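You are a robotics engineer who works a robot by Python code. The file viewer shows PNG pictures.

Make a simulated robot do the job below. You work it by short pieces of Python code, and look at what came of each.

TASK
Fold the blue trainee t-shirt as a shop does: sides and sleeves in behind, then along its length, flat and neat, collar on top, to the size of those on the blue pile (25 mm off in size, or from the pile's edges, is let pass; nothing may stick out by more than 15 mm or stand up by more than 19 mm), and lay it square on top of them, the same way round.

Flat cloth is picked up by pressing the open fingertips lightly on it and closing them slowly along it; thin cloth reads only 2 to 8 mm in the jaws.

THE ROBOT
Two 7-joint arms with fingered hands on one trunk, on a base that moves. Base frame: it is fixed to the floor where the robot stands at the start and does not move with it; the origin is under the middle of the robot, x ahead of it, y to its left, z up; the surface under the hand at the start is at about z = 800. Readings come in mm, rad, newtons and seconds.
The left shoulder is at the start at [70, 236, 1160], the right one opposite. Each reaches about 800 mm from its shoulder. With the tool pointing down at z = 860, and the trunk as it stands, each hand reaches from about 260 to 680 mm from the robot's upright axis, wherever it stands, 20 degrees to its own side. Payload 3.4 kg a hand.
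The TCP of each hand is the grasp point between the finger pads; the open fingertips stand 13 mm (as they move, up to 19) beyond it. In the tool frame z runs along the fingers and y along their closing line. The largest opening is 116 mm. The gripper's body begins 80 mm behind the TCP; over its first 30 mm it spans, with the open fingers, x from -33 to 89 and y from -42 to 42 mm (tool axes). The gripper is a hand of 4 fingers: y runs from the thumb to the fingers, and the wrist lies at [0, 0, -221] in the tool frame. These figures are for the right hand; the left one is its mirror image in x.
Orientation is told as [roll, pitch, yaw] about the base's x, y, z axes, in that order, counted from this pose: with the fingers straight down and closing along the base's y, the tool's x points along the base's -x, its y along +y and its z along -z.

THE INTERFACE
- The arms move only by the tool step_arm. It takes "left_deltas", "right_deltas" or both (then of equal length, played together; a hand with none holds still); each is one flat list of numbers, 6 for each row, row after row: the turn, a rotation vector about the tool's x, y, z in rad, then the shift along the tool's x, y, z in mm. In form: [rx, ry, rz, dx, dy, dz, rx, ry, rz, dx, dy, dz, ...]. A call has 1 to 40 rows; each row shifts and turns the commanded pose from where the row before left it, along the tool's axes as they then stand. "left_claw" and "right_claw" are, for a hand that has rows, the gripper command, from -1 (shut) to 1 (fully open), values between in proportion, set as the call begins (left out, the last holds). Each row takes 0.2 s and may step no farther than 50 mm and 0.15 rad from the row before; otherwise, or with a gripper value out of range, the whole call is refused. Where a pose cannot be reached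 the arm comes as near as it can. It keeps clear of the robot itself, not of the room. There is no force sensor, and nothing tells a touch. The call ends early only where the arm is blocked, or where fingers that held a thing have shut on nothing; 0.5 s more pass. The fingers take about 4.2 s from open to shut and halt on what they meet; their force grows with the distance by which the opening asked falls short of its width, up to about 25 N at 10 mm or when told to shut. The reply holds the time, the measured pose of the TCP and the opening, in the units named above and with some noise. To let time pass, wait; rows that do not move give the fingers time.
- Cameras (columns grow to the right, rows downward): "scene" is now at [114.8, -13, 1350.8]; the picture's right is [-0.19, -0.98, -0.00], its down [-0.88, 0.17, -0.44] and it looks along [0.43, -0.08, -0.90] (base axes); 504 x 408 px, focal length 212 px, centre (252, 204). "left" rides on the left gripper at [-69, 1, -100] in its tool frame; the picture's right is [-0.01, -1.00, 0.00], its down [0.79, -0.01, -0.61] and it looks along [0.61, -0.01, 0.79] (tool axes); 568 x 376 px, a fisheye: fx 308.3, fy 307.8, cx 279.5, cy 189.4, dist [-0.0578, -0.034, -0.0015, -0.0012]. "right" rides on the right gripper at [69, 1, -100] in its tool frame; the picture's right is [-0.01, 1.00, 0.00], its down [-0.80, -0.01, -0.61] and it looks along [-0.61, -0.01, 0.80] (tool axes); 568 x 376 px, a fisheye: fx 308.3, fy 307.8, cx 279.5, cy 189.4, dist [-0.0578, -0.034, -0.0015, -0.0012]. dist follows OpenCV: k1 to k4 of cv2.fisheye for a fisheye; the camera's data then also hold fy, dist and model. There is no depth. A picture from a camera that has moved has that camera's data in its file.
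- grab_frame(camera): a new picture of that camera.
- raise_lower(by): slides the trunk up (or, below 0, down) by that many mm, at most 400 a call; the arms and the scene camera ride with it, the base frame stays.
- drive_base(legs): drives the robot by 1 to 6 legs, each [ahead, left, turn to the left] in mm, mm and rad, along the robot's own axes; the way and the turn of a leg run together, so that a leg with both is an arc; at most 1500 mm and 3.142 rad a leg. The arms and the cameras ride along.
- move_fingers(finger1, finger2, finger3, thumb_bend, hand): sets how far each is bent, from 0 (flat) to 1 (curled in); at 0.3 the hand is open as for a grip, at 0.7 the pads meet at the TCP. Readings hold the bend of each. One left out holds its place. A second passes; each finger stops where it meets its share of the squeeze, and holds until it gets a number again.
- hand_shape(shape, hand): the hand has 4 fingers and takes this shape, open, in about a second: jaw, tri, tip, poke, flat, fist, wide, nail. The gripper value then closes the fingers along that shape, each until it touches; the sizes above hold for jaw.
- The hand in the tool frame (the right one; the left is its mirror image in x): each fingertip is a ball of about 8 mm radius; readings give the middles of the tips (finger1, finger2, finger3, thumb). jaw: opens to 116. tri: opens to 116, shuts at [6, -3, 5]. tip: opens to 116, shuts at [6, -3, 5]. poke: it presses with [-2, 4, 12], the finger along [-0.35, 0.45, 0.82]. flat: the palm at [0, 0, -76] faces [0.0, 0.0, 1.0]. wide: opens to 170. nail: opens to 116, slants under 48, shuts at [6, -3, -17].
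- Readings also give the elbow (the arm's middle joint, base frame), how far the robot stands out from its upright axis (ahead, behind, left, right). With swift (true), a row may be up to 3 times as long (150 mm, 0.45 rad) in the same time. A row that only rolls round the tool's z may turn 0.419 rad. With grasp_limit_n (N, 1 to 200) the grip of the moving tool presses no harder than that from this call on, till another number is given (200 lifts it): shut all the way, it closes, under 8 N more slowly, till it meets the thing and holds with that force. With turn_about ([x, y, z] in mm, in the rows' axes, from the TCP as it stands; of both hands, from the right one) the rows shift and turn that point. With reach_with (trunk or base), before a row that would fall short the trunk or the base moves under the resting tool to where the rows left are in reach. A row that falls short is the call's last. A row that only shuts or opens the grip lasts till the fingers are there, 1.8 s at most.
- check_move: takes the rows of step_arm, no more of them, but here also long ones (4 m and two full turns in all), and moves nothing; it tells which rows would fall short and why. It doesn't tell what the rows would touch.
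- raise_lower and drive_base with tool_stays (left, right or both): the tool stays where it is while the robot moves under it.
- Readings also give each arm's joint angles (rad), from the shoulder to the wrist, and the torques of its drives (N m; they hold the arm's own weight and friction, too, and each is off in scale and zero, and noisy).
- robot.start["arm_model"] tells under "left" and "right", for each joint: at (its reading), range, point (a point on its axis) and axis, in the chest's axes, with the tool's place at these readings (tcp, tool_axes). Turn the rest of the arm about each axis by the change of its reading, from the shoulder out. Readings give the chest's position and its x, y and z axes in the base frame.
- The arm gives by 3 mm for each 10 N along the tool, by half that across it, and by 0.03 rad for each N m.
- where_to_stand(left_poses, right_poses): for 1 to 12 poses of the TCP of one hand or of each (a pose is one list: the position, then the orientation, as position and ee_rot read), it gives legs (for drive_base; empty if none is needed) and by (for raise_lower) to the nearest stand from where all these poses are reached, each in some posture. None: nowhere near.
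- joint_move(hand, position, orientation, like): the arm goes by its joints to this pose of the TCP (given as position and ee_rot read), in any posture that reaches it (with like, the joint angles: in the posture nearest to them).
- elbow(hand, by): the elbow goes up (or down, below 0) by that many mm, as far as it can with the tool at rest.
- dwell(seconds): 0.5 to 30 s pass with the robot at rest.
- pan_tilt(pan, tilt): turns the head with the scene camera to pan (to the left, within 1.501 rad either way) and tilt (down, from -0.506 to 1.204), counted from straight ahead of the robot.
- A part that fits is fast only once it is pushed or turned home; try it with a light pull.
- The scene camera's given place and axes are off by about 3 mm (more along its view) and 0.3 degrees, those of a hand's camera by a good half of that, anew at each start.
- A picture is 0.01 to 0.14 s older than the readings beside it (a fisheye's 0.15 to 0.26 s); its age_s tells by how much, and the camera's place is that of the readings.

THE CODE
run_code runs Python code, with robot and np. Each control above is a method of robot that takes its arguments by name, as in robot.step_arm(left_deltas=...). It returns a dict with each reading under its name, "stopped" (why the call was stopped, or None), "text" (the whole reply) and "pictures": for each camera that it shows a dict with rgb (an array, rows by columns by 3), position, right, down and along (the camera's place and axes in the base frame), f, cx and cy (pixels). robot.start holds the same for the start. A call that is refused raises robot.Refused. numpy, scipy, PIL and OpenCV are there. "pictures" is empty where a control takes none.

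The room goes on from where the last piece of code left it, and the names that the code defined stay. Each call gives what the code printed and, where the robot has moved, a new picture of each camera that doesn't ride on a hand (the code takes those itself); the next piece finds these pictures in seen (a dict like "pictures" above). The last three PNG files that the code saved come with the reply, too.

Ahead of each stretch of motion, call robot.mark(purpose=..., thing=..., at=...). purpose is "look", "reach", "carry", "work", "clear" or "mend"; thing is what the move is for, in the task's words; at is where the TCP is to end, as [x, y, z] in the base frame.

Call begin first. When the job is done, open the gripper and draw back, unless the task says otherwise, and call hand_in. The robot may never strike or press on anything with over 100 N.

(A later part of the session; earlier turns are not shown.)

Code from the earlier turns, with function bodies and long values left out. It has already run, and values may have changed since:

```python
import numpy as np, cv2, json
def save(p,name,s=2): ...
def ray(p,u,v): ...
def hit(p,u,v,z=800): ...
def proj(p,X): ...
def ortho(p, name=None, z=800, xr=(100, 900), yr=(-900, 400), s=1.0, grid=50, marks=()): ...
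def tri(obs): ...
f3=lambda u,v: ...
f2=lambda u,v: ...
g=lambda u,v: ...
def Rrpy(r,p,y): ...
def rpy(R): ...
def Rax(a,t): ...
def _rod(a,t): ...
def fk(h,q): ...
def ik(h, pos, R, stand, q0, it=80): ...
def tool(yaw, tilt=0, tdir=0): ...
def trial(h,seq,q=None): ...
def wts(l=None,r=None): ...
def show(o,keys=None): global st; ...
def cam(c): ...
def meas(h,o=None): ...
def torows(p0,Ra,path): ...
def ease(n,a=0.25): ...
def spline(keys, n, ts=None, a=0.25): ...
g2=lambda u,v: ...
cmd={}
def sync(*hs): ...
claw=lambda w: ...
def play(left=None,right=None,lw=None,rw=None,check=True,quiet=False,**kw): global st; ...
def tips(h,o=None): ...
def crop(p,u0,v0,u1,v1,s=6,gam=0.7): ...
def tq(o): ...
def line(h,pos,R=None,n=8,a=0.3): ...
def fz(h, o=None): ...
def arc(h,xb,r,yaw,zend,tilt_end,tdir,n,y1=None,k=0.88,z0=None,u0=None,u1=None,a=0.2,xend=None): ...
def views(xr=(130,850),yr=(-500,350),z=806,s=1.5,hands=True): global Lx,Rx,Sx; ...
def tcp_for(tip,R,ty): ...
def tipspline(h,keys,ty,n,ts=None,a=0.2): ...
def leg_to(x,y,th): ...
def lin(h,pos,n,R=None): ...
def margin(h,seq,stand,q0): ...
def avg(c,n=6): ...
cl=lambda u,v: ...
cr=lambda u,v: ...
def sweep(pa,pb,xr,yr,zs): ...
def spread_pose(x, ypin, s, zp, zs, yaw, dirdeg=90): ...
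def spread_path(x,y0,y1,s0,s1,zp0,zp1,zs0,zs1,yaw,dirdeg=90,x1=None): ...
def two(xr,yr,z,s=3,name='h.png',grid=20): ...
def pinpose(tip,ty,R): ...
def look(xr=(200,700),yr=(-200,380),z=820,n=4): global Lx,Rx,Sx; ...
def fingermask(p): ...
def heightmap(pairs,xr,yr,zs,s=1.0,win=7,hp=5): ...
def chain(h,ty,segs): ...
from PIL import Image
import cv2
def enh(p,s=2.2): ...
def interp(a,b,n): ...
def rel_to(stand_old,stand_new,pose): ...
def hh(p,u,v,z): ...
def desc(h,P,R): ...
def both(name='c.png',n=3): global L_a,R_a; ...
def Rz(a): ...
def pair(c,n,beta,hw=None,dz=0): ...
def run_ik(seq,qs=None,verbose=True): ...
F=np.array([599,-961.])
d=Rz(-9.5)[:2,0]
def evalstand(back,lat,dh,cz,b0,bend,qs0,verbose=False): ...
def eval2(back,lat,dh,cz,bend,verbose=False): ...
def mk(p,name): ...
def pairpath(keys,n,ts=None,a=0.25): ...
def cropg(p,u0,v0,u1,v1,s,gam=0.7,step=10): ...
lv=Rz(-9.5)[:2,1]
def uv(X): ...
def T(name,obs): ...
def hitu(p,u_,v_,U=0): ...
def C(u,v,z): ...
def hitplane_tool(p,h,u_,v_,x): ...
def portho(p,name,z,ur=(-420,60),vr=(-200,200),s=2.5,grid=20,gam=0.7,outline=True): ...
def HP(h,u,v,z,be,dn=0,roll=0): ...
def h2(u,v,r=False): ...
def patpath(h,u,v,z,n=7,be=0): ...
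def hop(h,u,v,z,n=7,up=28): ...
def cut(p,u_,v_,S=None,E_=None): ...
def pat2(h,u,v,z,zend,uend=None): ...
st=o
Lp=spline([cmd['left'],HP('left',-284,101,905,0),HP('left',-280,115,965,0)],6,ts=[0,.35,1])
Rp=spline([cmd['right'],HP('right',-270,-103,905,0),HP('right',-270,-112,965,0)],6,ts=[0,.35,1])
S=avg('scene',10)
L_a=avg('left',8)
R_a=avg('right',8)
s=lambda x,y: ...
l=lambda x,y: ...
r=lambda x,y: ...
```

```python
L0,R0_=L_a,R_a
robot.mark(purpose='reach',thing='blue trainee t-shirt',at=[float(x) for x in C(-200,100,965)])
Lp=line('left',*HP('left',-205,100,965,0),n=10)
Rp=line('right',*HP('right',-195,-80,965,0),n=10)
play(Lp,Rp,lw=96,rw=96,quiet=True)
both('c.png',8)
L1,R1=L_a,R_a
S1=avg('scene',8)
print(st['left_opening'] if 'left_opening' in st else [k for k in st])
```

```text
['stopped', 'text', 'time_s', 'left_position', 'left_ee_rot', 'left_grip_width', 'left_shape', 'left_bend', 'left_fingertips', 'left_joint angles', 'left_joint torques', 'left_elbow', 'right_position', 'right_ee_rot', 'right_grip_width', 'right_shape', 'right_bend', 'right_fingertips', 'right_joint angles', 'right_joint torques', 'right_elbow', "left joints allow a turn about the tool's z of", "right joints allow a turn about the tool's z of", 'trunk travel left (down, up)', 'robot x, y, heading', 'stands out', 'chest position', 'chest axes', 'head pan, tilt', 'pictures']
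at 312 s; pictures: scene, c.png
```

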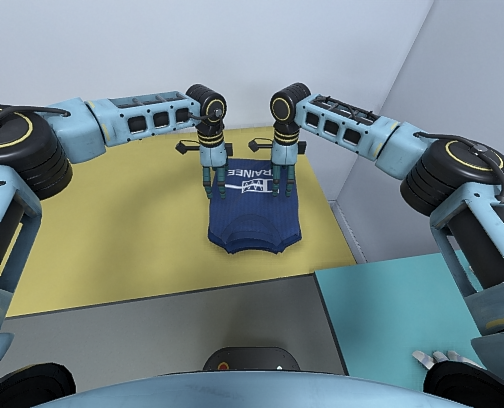

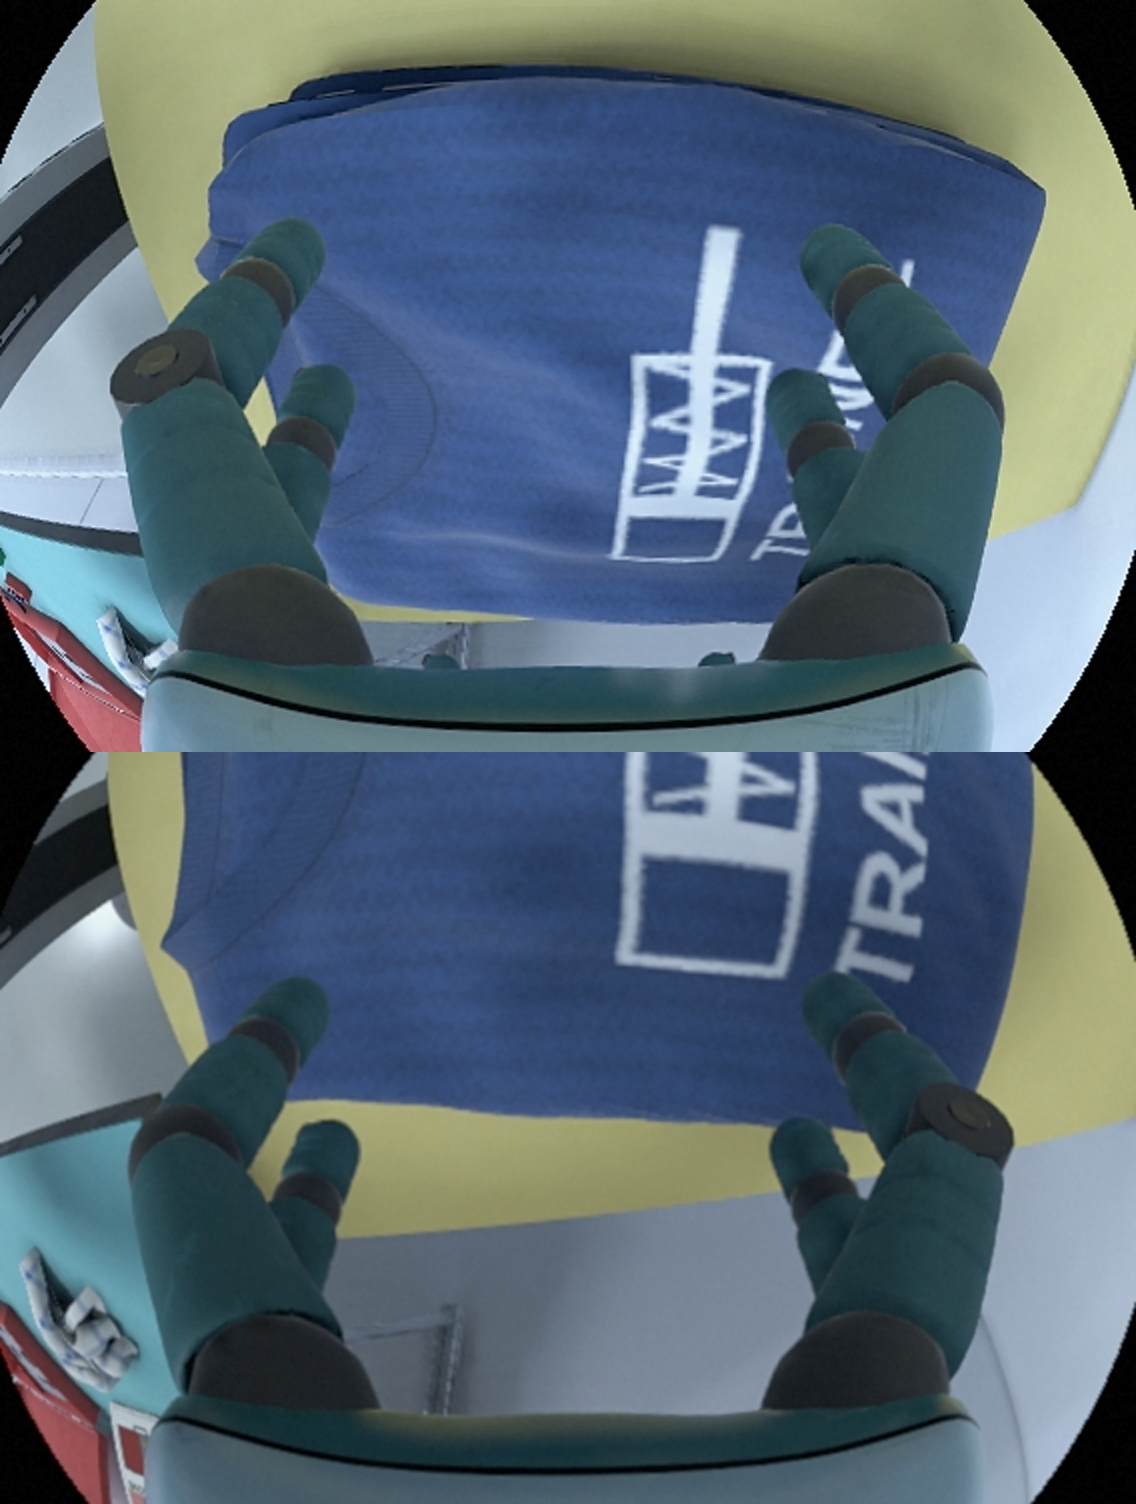

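```python
from scipy import ndimage as ndi
def mask_cloth(p):
    a=cv2.GaussianBlur(p['rgb'].astype(np.float32),(0,0),0.8)
    m=((a[...,2]-a[...,1])>12)&(a[...,2]>45)|((a.min(-1)>95)&(a[...,2]>=a[...,1]))
    m=ndi.binary_erosion(m,iterations=2)
    return m.astype(np.float32)
def sweep(pics,pairs,zs=np.arange(855,912,1.0),ur=(-380,20),vr=(-170,170),s=1.0,win=7):
    U,V=np.meshgrid(np.arange(ur[1],ur[0],-1/s),np.arange(vr[1],vr[0],-1/s),indexing='ij')
    G=[np.log(p['rgb'].astype(np.float32).mean(-1)+5) for p in pics]; M=[mask_cloth(p) for p in pics]
    out=np.zeros((len(pairs),len(zs))+U.shape,np.float32); ok=np.zeros_like(out)
    for k,z in enumerate(zs):
        X=np.stack([F[0]+U*d[0]+V*lv[0],F[1]+U*d[1]+V*lv[1],np.full_like(U,z)],-1).reshape(-1,3)
        W=[];Mk=[]
        for p,g,m in zip(pics,G,M):
            q=np.array(proj(p,X)); q=q if q.shape[-1]==2 else q.T
            mx,my=q[:,0].reshape(U.shape).astype(np.float32),q[:,1].reshape(U.shape).astype(np.float32)
            w=cv2.remap(g,mx,my,cv2.INTER_LINEAR); mk=cv2.remap(m,mx,my,cv2.INTER_NEAREST,borderValue=0)
            gb=lambda a,sg: cv2.GaussianBlur(a,(0,0),sg)
            w=(gb(w*mk,0.9)/(gb(mk,0.9)+1e-4)-gb(w*mk,5)/(gb(mk,5)+1e-4))*mk
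            W.append(w);Mk.append(mk)
        for j,(a,b) in enumerate(pairs):
            mk=Mk[a]*Mk[b]
            gb=lambda x: cv2.GaussianBlur(x*mk,(0,0),win)
            out[j,k]=gb(W[a]*W[b])/np.sqrt(gb(W[a]**2)*gb(W[b]**2)+1e-12)
            ok[j,k]=gb(np.ones_like(mk))
    return U,V,zs,out,ok
U,V,zs,nc,ok=sweep([L0,L1,R0_,R1],[(0,1),(2,3),(1,3)])
import matplotlib; matplotlib.use('Agg'); import matplotlib.pyplot as plt
```

```text
Traceback (most recent call last):
  File "code125", line 28, in <module>
    import matplotlib; matplotlib.use('Agg'); import matplotlib.pyplot as plt
    ^^^^^^^^^^^^^^^^^
ModuleNotFoundError: No module named 'matplotlib'
at 312 s; pictures: none, as the robot has not moved
```

```python
def hmap(nc,ok,zs,thr=0.35,lo=862,hi=902):
    c=np.where(ok>0.6,nc,-1); k=c.argmax(0); best=c.max(0); Z=zs[k].astype(float); Z[best<thr]=np.nan
    return Z,best
def draw(Z,ur=(-380,20),vr=(-170,170),lo=862,hi=902,sc=1.6):
    a=np.clip((np.nan_to_num(Z,nan=lo)-lo)/(hi-lo),0,1)
    im=cv2.applyColorMap((a*255).astype(np.uint8),cv2.COLORMAP_TURBO)[...,::-1].copy(); im[np.isnan(Z)]=128
    im=cv2.resize(im,None,fx=sc,fy=sc,interpolation=cv2.INTER_NEAREST)
    for u in range(-360,20,40): cv2.putText(im,str(u),(0,int((ur[1]-u)*sc)+4),0,0.4,(255,255,255),1)
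    for v in range(-160,170,40): cv2.putText(im,str(v),(int((vr[1]-v)*sc)-10,10),0,0.4,(255,255,255),1)
    for u in range(-340,0,30):
        for v in range(-135,140,30):
            z=Z[int(ur[1]-u),int(vr[1]-v)]
            if np.isfinite(z): cv2.putText(im,'%d'%(z-800),(int((vr[1]-v)*sc)-8,int((ur[1]-u)*sc)+4),0,0.4,(0,0,0),1)
    return im
Zs=[hmap(nc[j],ok[j],zs,0.45)[0] for j in range(3)]
Image.fromarray(np.hstack([draw(Z) for Z in Zs])).save('h.png')
```

```text
at 312 s; pictures: h.png
```

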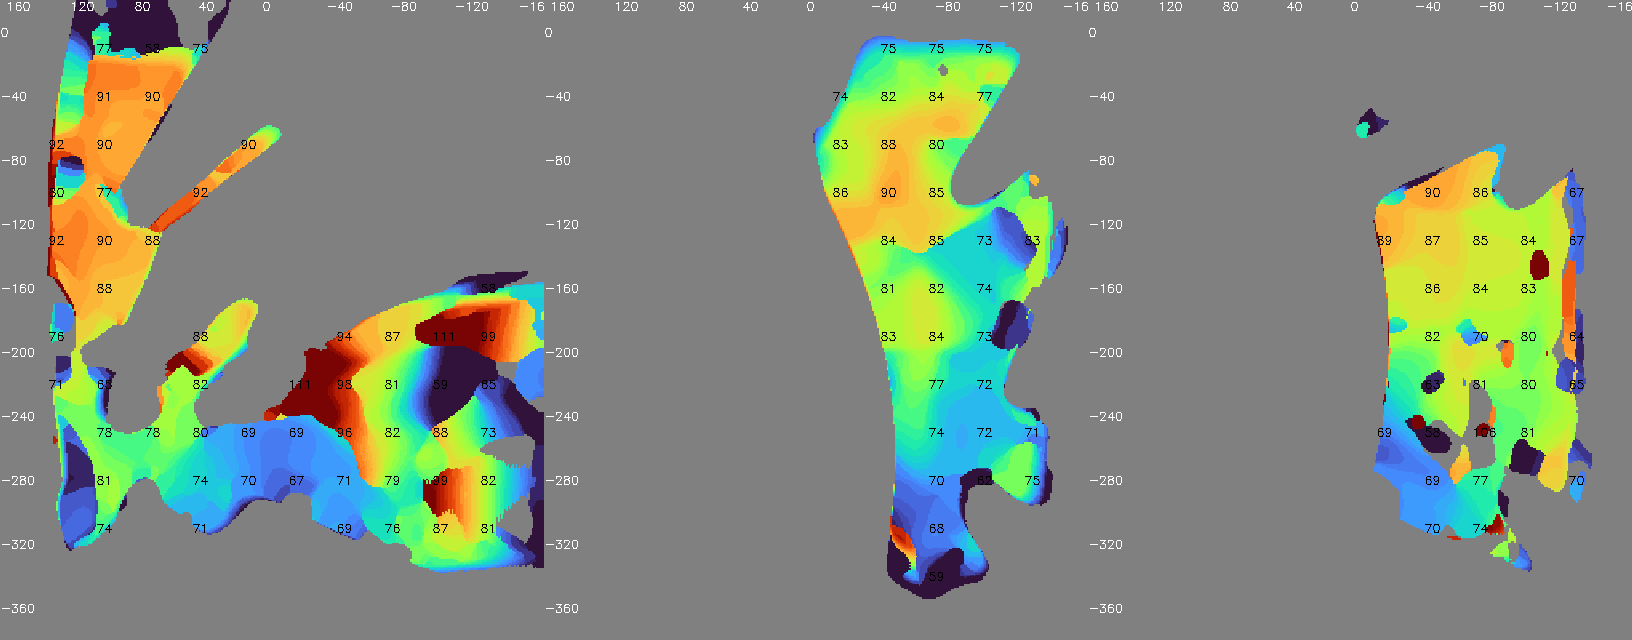

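```python
for h in ('left','right'): print(h,uv(meas(h)[0]),[np.round(uv(t),1) for t in tips(h)],st[h+'_grip_width'])
robot.mark(purpose='reach',thing='blue trainee t-shirt',at=[float(x) for x in C(-80,100,965)])
st=robot.drive_base(legs=[[120,0,0]]); print(st['stopped'],st['robot x, y, heading'])
sync('left','right')
for h in ('left','right'): print(h,uv(meas(h)[0]),[np.round(uv(t),1) for t in tips(h)])
both('c.png',8); L2,R2=L_a,R_a
U,V,zs,nc,ok=sweep([L1,L2,R1,R2],[(0,1),(2,3),(1,3)])
Zs=[hmap(nc[j],ok[j],zs,0.45)[0] for j in range(3)]
Image.fromarray(np.hstack([draw(Z) for Z in Zs])).save('h.png')
```

```text
left [-203.2  100.3  964.1] [array([-260.1,  119.1,  958.9]), array([-259.3,   80.6,  959.3]), array([-147.2,   80.9,  957.7]), array([-146.7,  119.1,  959.8])] 95.0
right [-193.1  -80.7  963.9] [array([-137.2,  -61.4,  959.1]), array([-137.3, -100.6,  958.9]), array([-248.9,  -99.4,  959. ]), array([-249.1,  -62.8,  958.6])] 94.8
None [-41.5, -848.4, -0.148]
left [-83.  102.9 963.1] [array([-139.9,  121.5,  957.9]), array([-138.9,   83.7,  957.5]), array([-27. ,  83.6, 956.7]), array([-26.5, 121.8, 958.8])]
right [-72.8 -77.8 962.8] [array([-16.9, -58.3, 957.8]), array([-16.8, -97.5, 957.7]), array([-128.4,  -96.7,  958. ]), array([-128.8,  -60.1,  957.6])]
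at 314 s; pictures: scene, c.png, h.png
```

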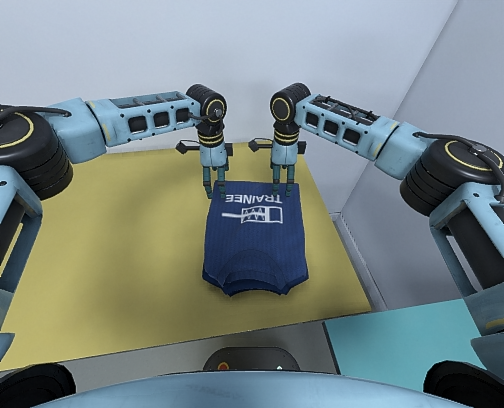

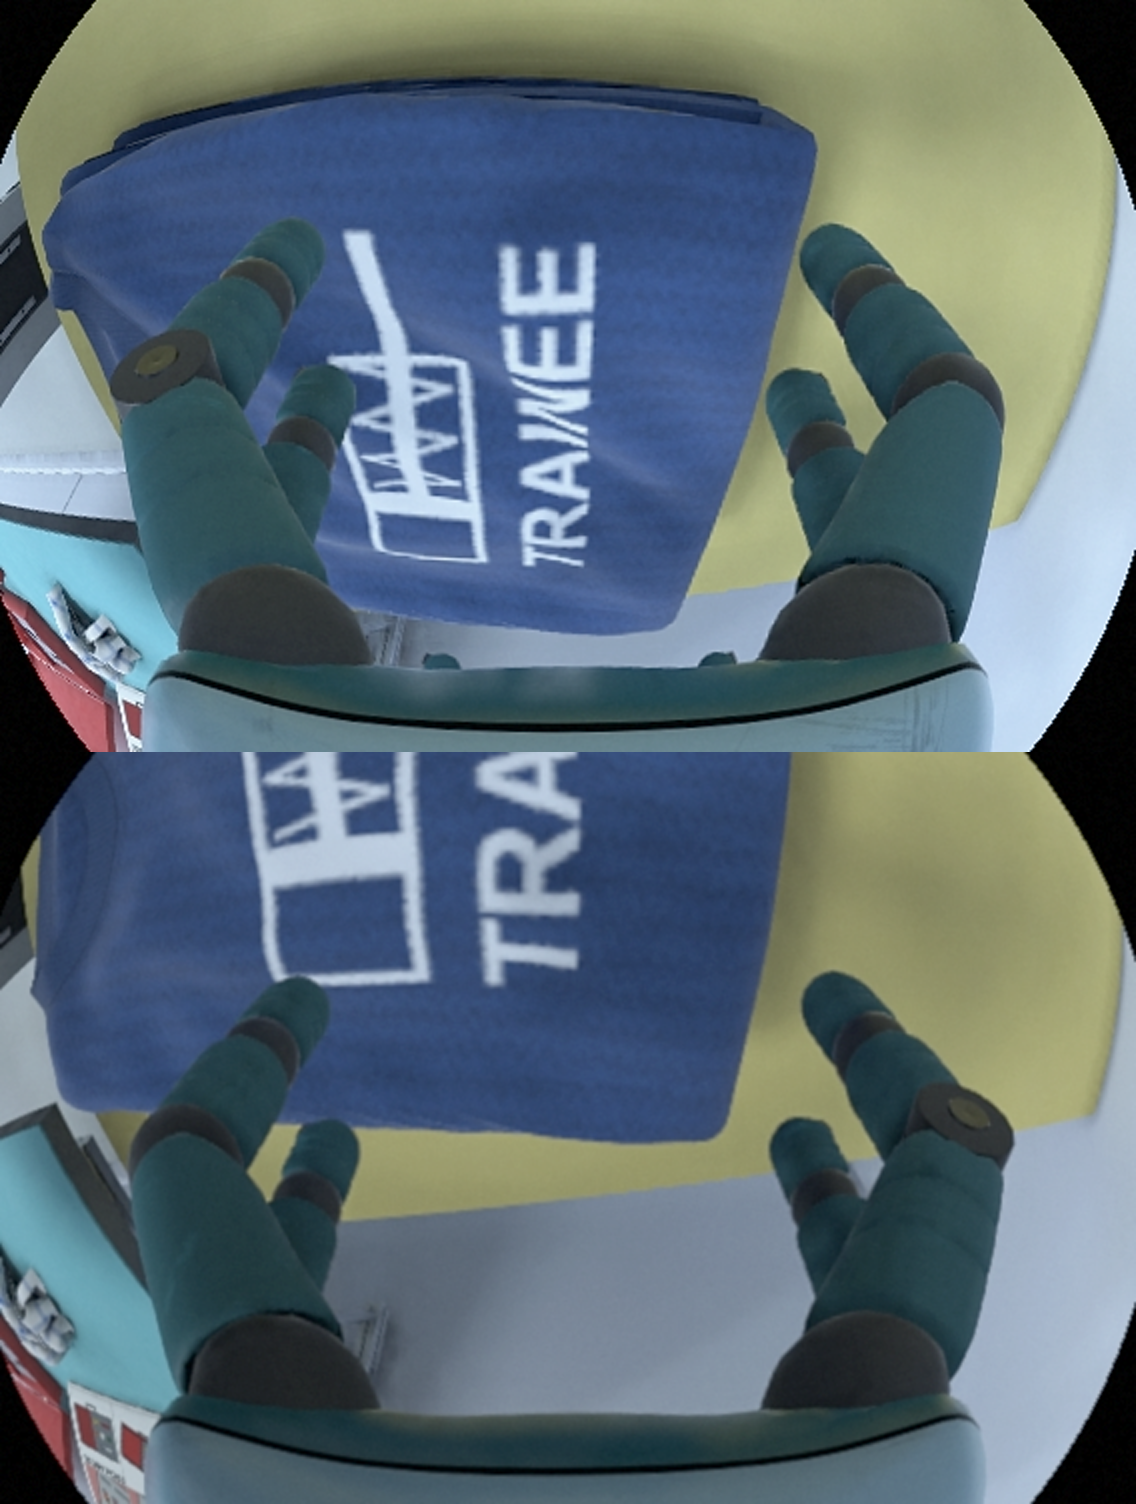

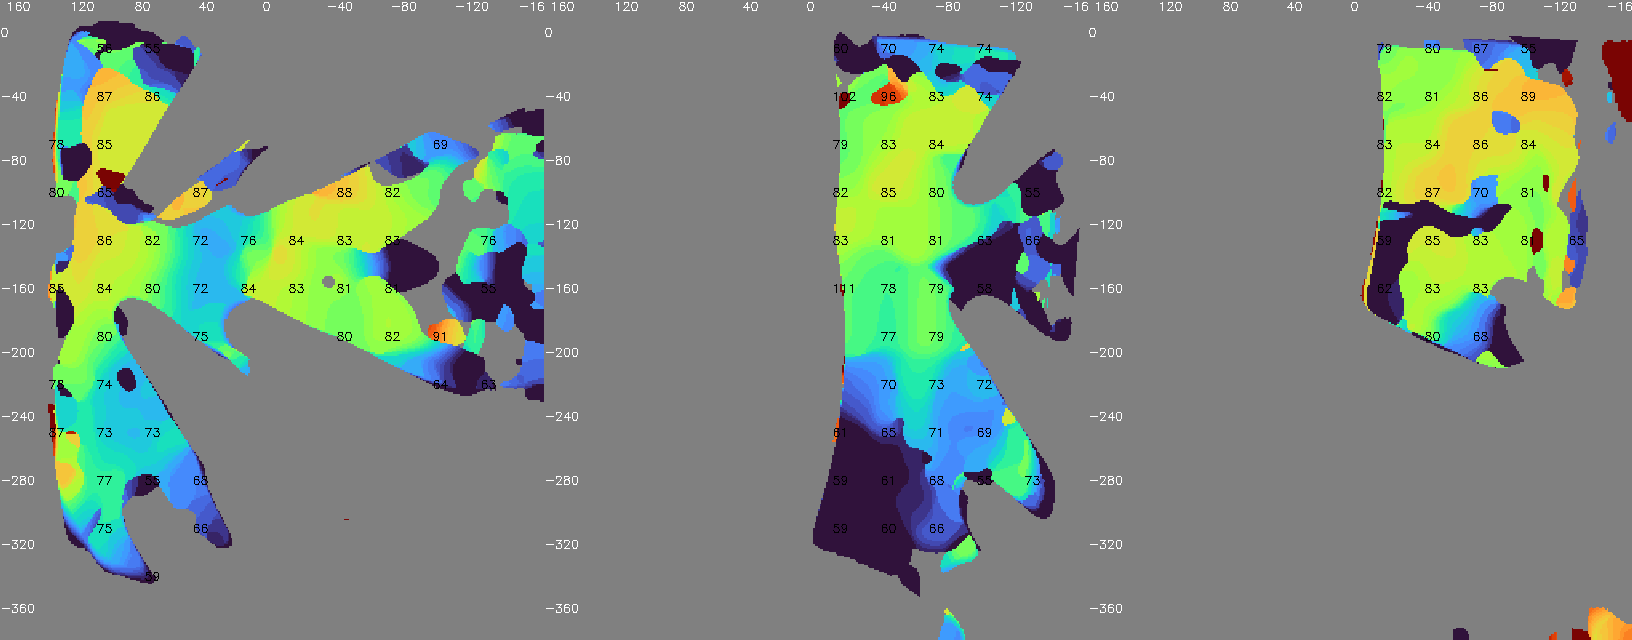

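```python
robot.mark(purpose='work',thing='blue trainee t-shirt',at=[float(x) for x in C(-84,99,884)])
PL=HP('left',-84,99,884,0); PR=HP('right',-90,-80,884,0)
Lp=spline([cmd['left'],(PL[0]+[0,0,22],PL[1]),PL],7,ts=[0,.55,1])+[PL,PL]
Rp=spline([cmd['right'],(PR[0]+[0,0,22],PR[1]),PR],7,ts=[0,.55,1])+[PR,PR]
play(Lp,Rp,quiet=True)
for h in ('left','right'): print(h,uv(meas(h)[0]),[np.round(uv(t),1) for t in tips(h)])
both('c0.png',3)
robot.mark(purpose='clear',thing='blue trainee t-shirt',at=[float(x) for x in C(-90,102,965)])
Lp=spline([cmd['left'],(PL[0]+[0,0,25],PL[1]),HP('left',-90,102,965,0)],6,ts=[0,.4,1])
Rp=spline([cmd['right'],(PR[0]+[0,0,25],PR[1]),HP('right',-95,-80,965,0)],6,ts=[0,.4,1])
play(Lp,Rp,quiet=True)
both('c.png',8); L3,R3=L_a,R_a
S3=avg('scene',8)
U,V,zs,nc,ok=sweep([L2,R2,L3,R3],[(0,1),(2,3)])
Zs=[hmap(nc[j],ok[j],zs,0.45)[0] for j in range(2)]
Image.fromarray(np.hstack([draw(Z) for Z in Zs])).save('h.png')
```

```text
left [-85.2  98.7 885.6] [array([-142.1,  117.3,  880.3]), array([-140.6,   80.5,  879.8]), array([-29.1,  79.4, 879.3]), array([-28.7, 117.6, 881.4])]
right [-90.8 -80.3 884.9] [array([-34.9, -60.8, 880.1]), array([-35.1, -99.5, 880.4]), array([-146.5,  -99.2,  880. ]), array([-146.3,  -62.5,  881.1])]
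at 318 s; pictures: scene, c0.png, c.png, h.png
```

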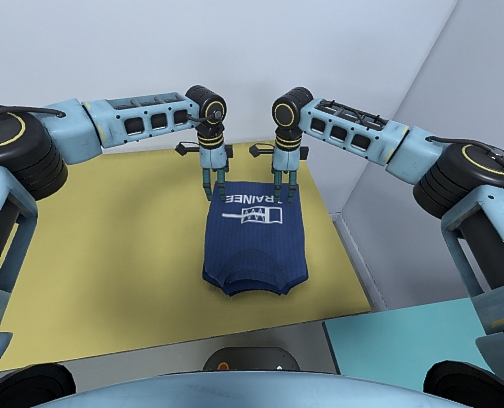

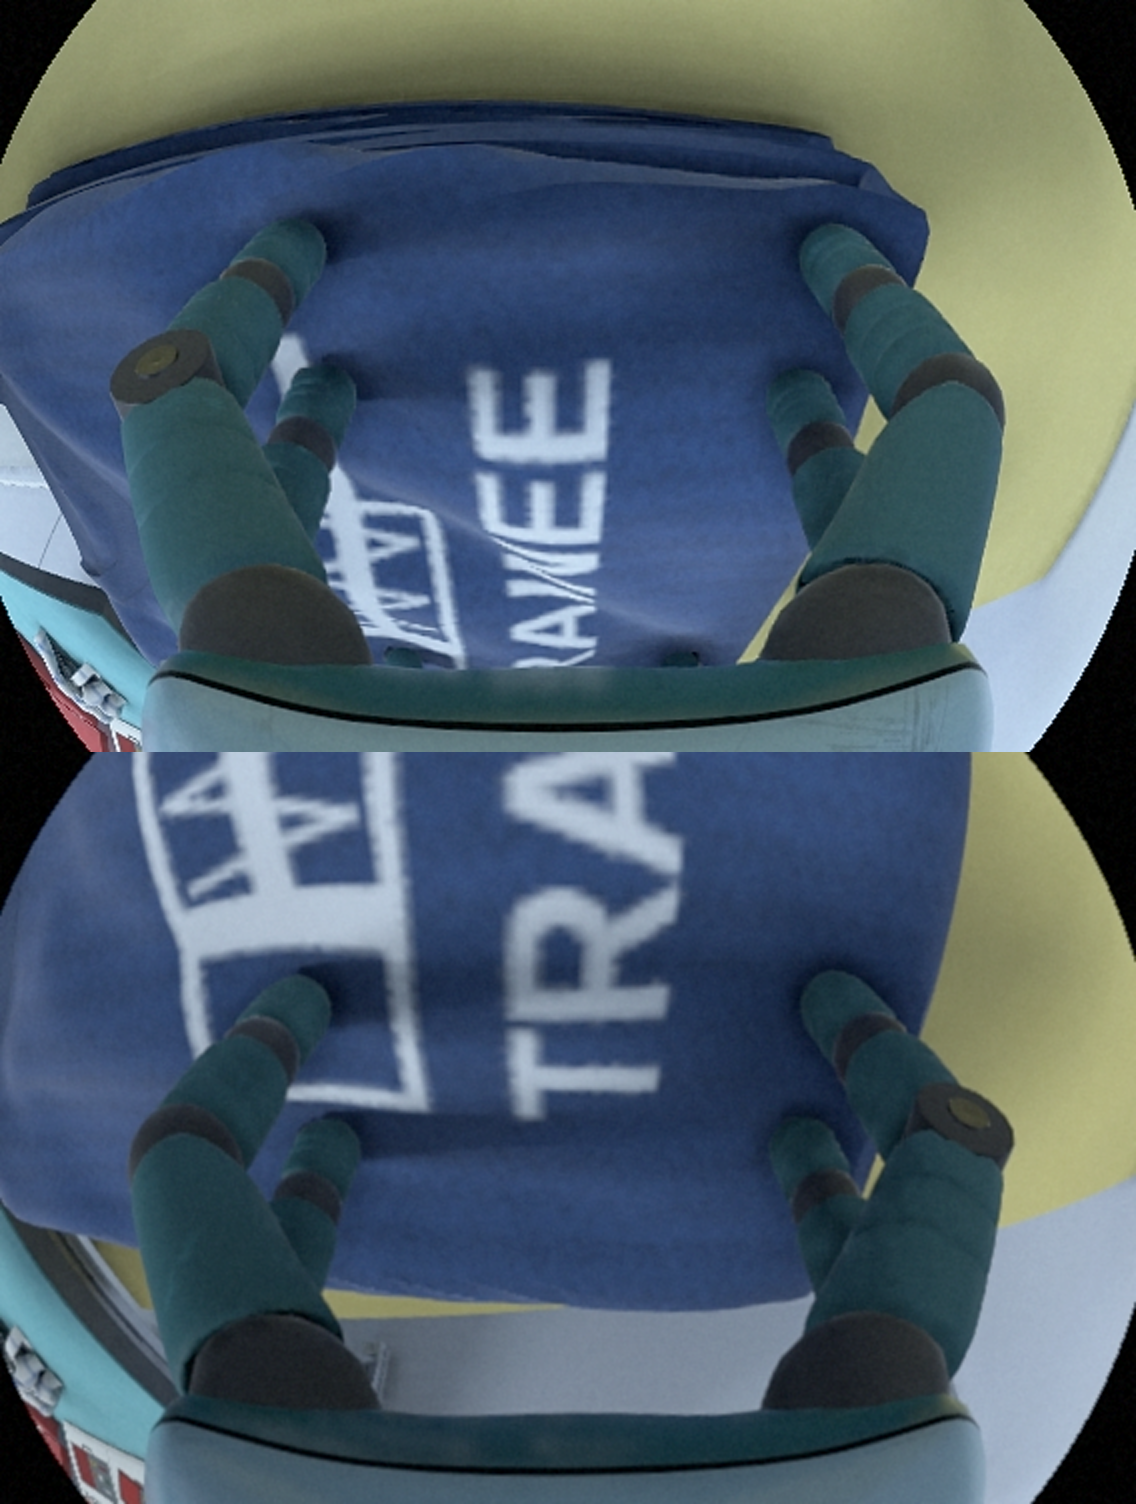

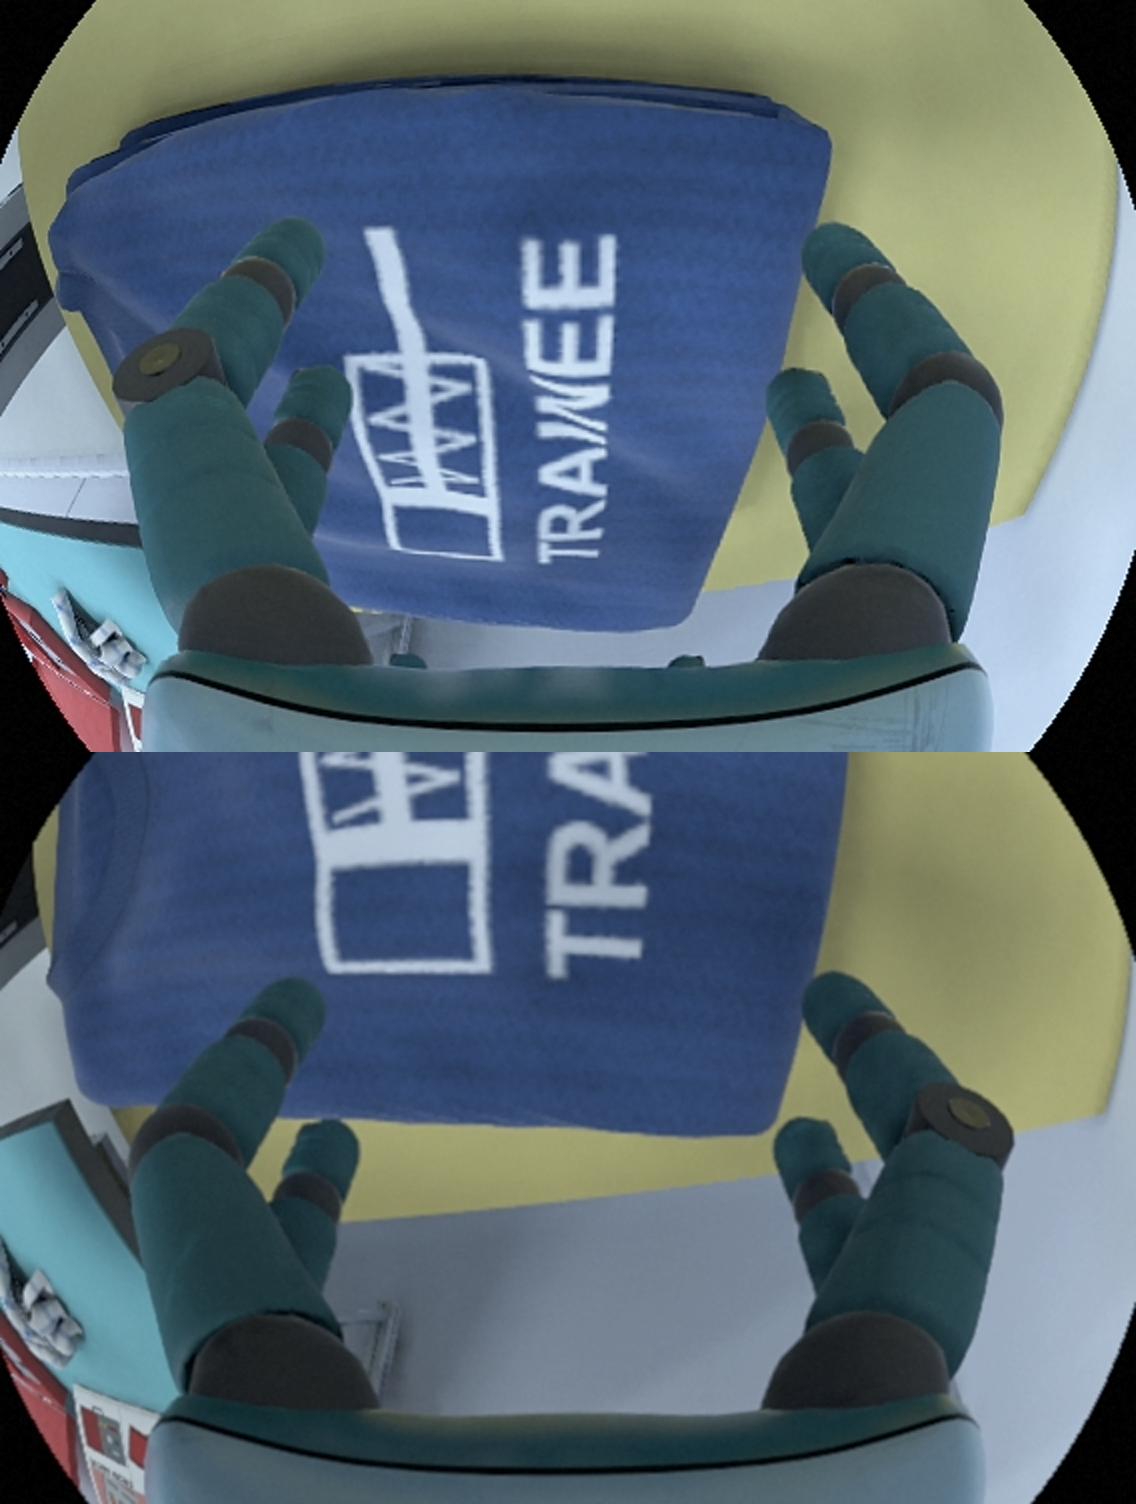

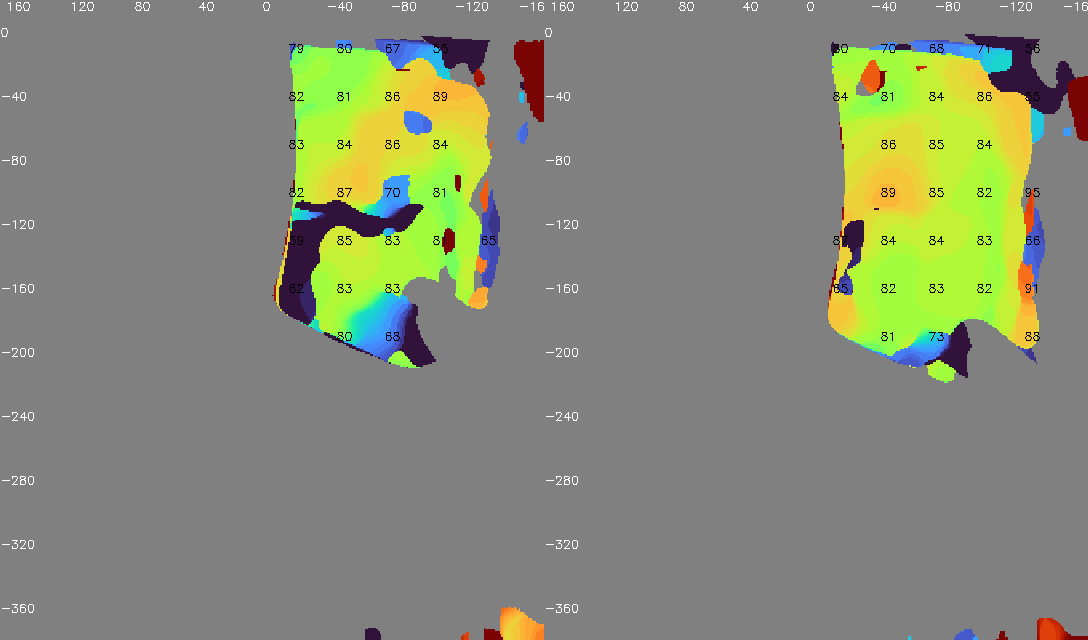

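```python
robot.mark(purpose='clear',thing='blue trainee t-shirt',at=[float(x) for x in C(-290,235,1020)])
Lp=spline([cmd['left'],HP('left',-170,150,1005,0),HP('left',-290,235,1020,0)],10)
Rp=spline([cmd['right'],HP('right',-175,-140,1005,0),HP('right',-290,-235,1020,0)],10)
play(Lp,Rp,lw=116,rw=116,quiet=True)
print(st['left_grip_width'],st['right_grip_width'])
both('c.png',8); L4,R4=L_a,R_a
S4=avg('scene',10)
portho(S4,'o.png',880,outline=False)
U,V,zs,nc,ok=sweep([L3,L4,R3],[(0,1),(1,2)])
Zs=[hmap(nc[j],ok[j],zs,0.45)[0] for j in range(2)]
Image.fromarray(np.hstack([draw(Z) for Z in Zs])).save('h.png')
```

```text
115.9 114.8
at 320 s; pictures: scene, c.png, o.png, h.png
```

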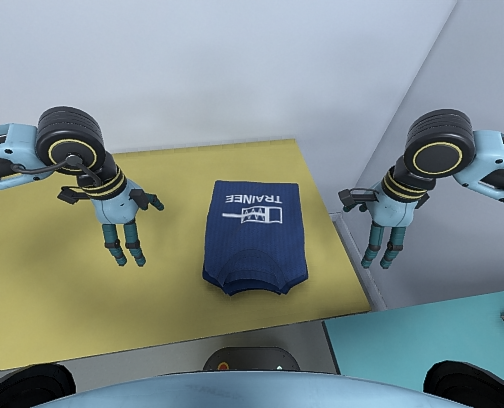

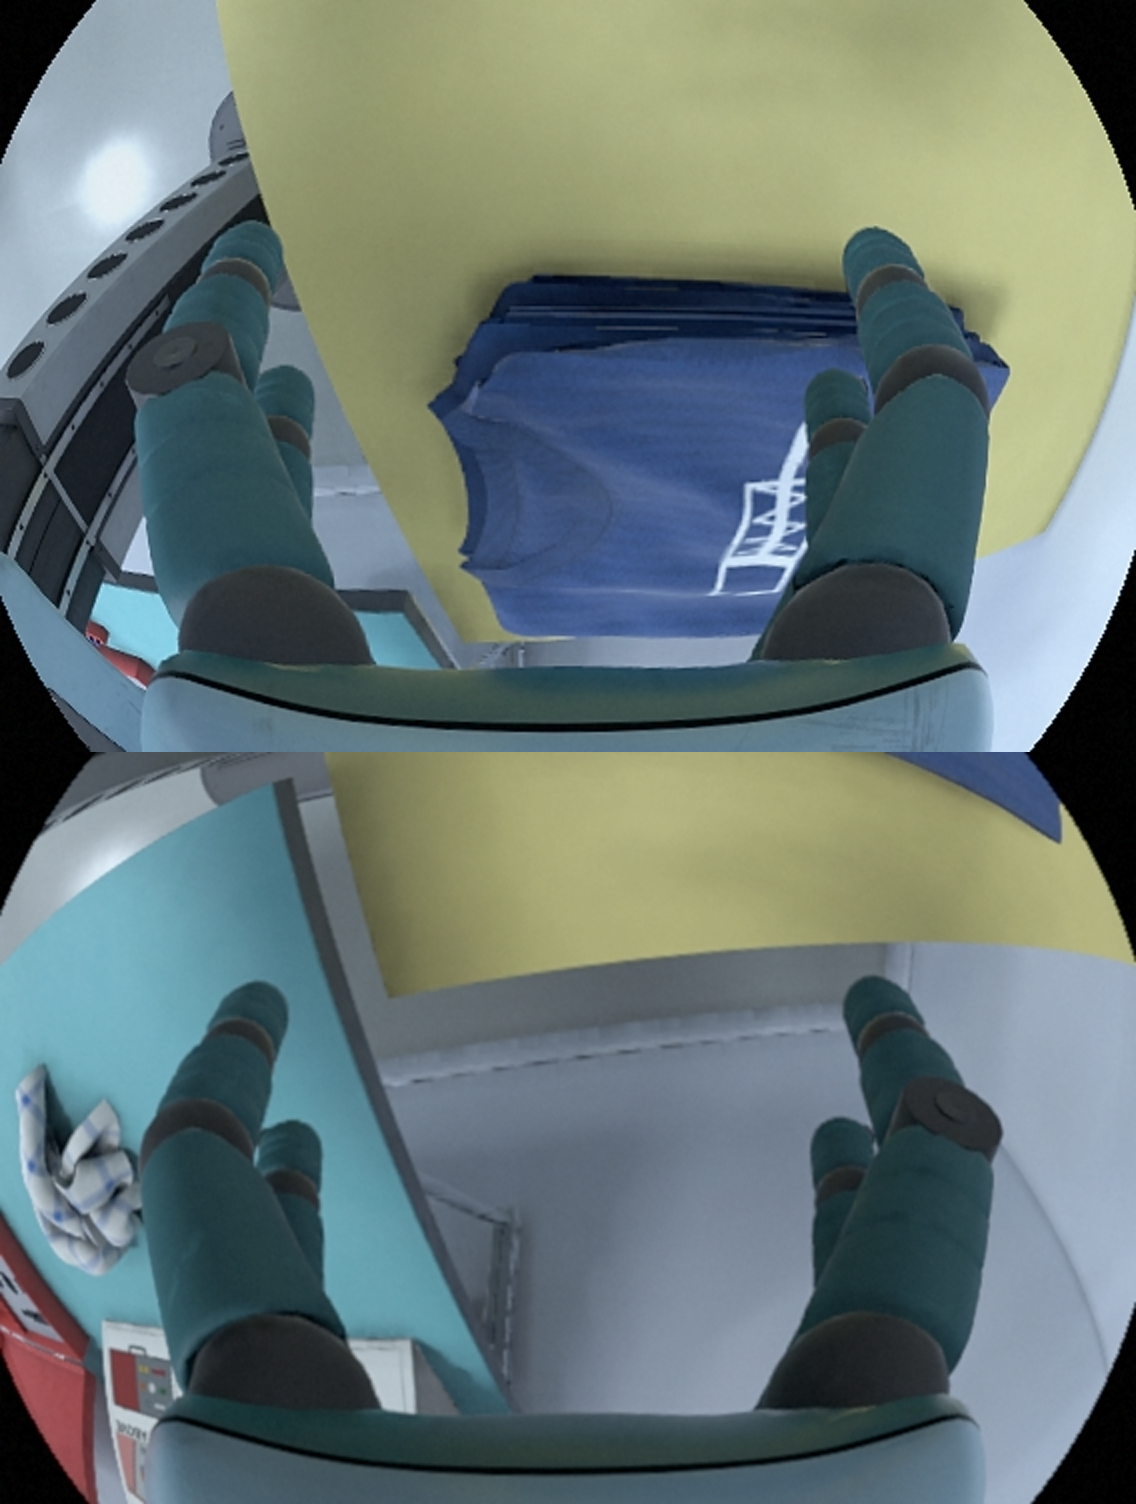

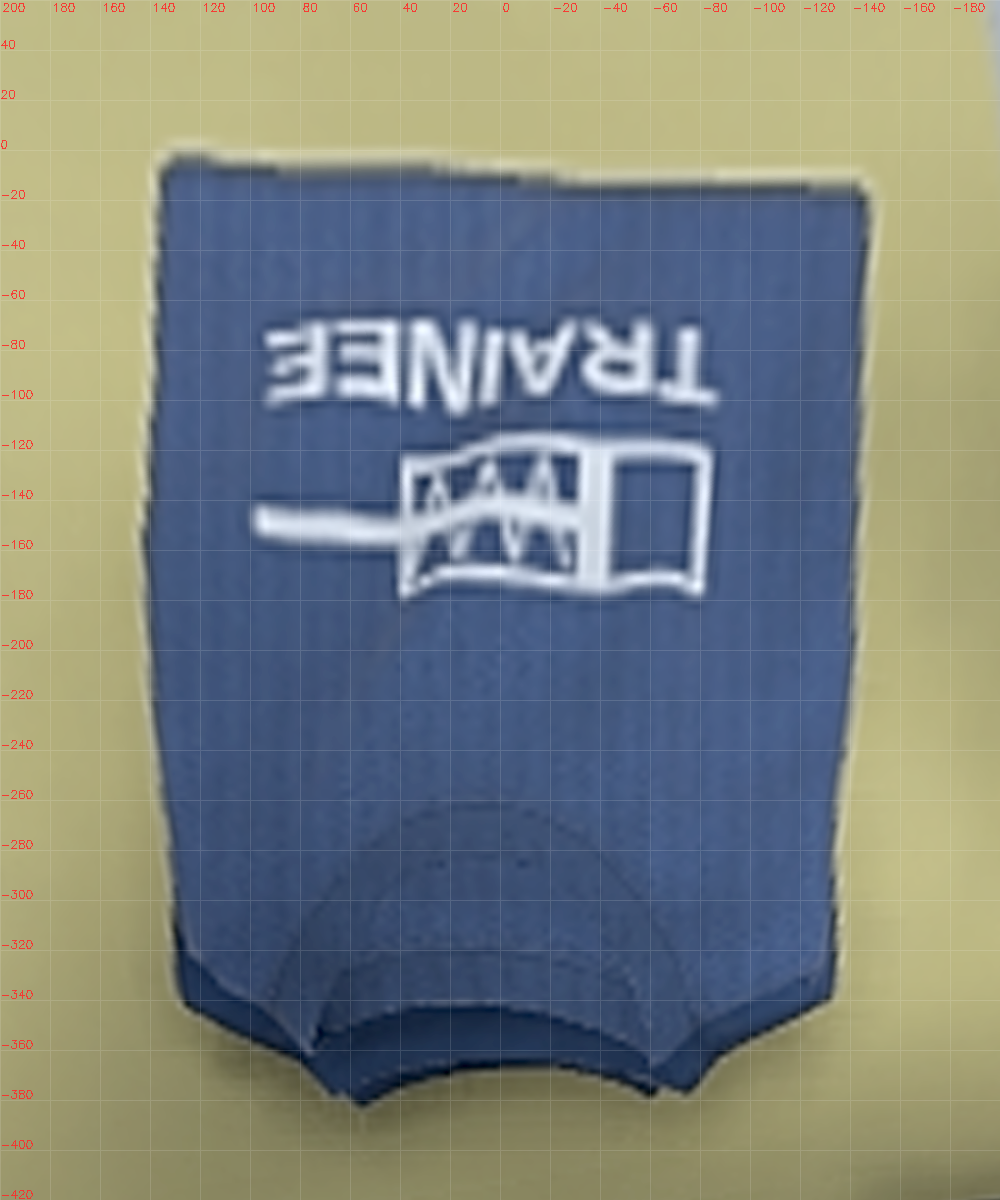

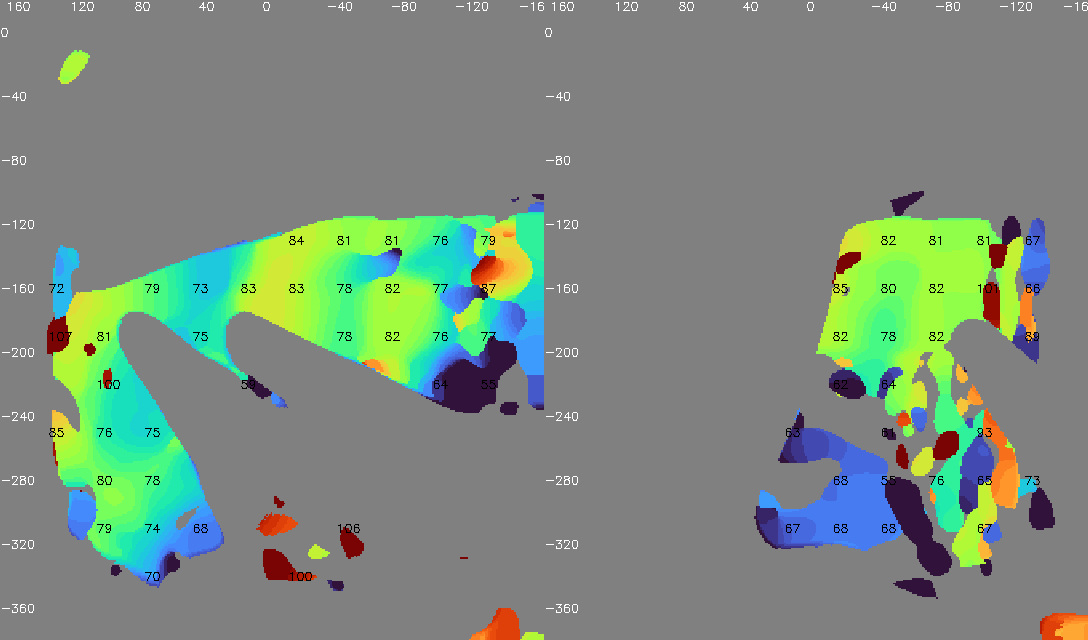

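```python
Image.fromarray(cropg(L4,200,125,350,245,7,0.6,10)).save('l.png')
Image.fromarray(cropg(S4,195,170,320,305,8,0.6,10)).save('s.png')
T('far right corner',[(S4,298.5,184),h2(1060,841,True) if False else (R4,1060/2,(841-752)/2)])
T('far left corner',[(S4,215.5,181),(L4,1010/2,368/2)])
portho(L4,'o.png',872,outline=False)
```

```text
far right corner [ -20.5 -150.   883.7] [1.5 1.5]
far left corner [-10.9 133.4 885.4] [1.7 1.7]
at 320 s; pictures: l.png, s.png, o.png
```

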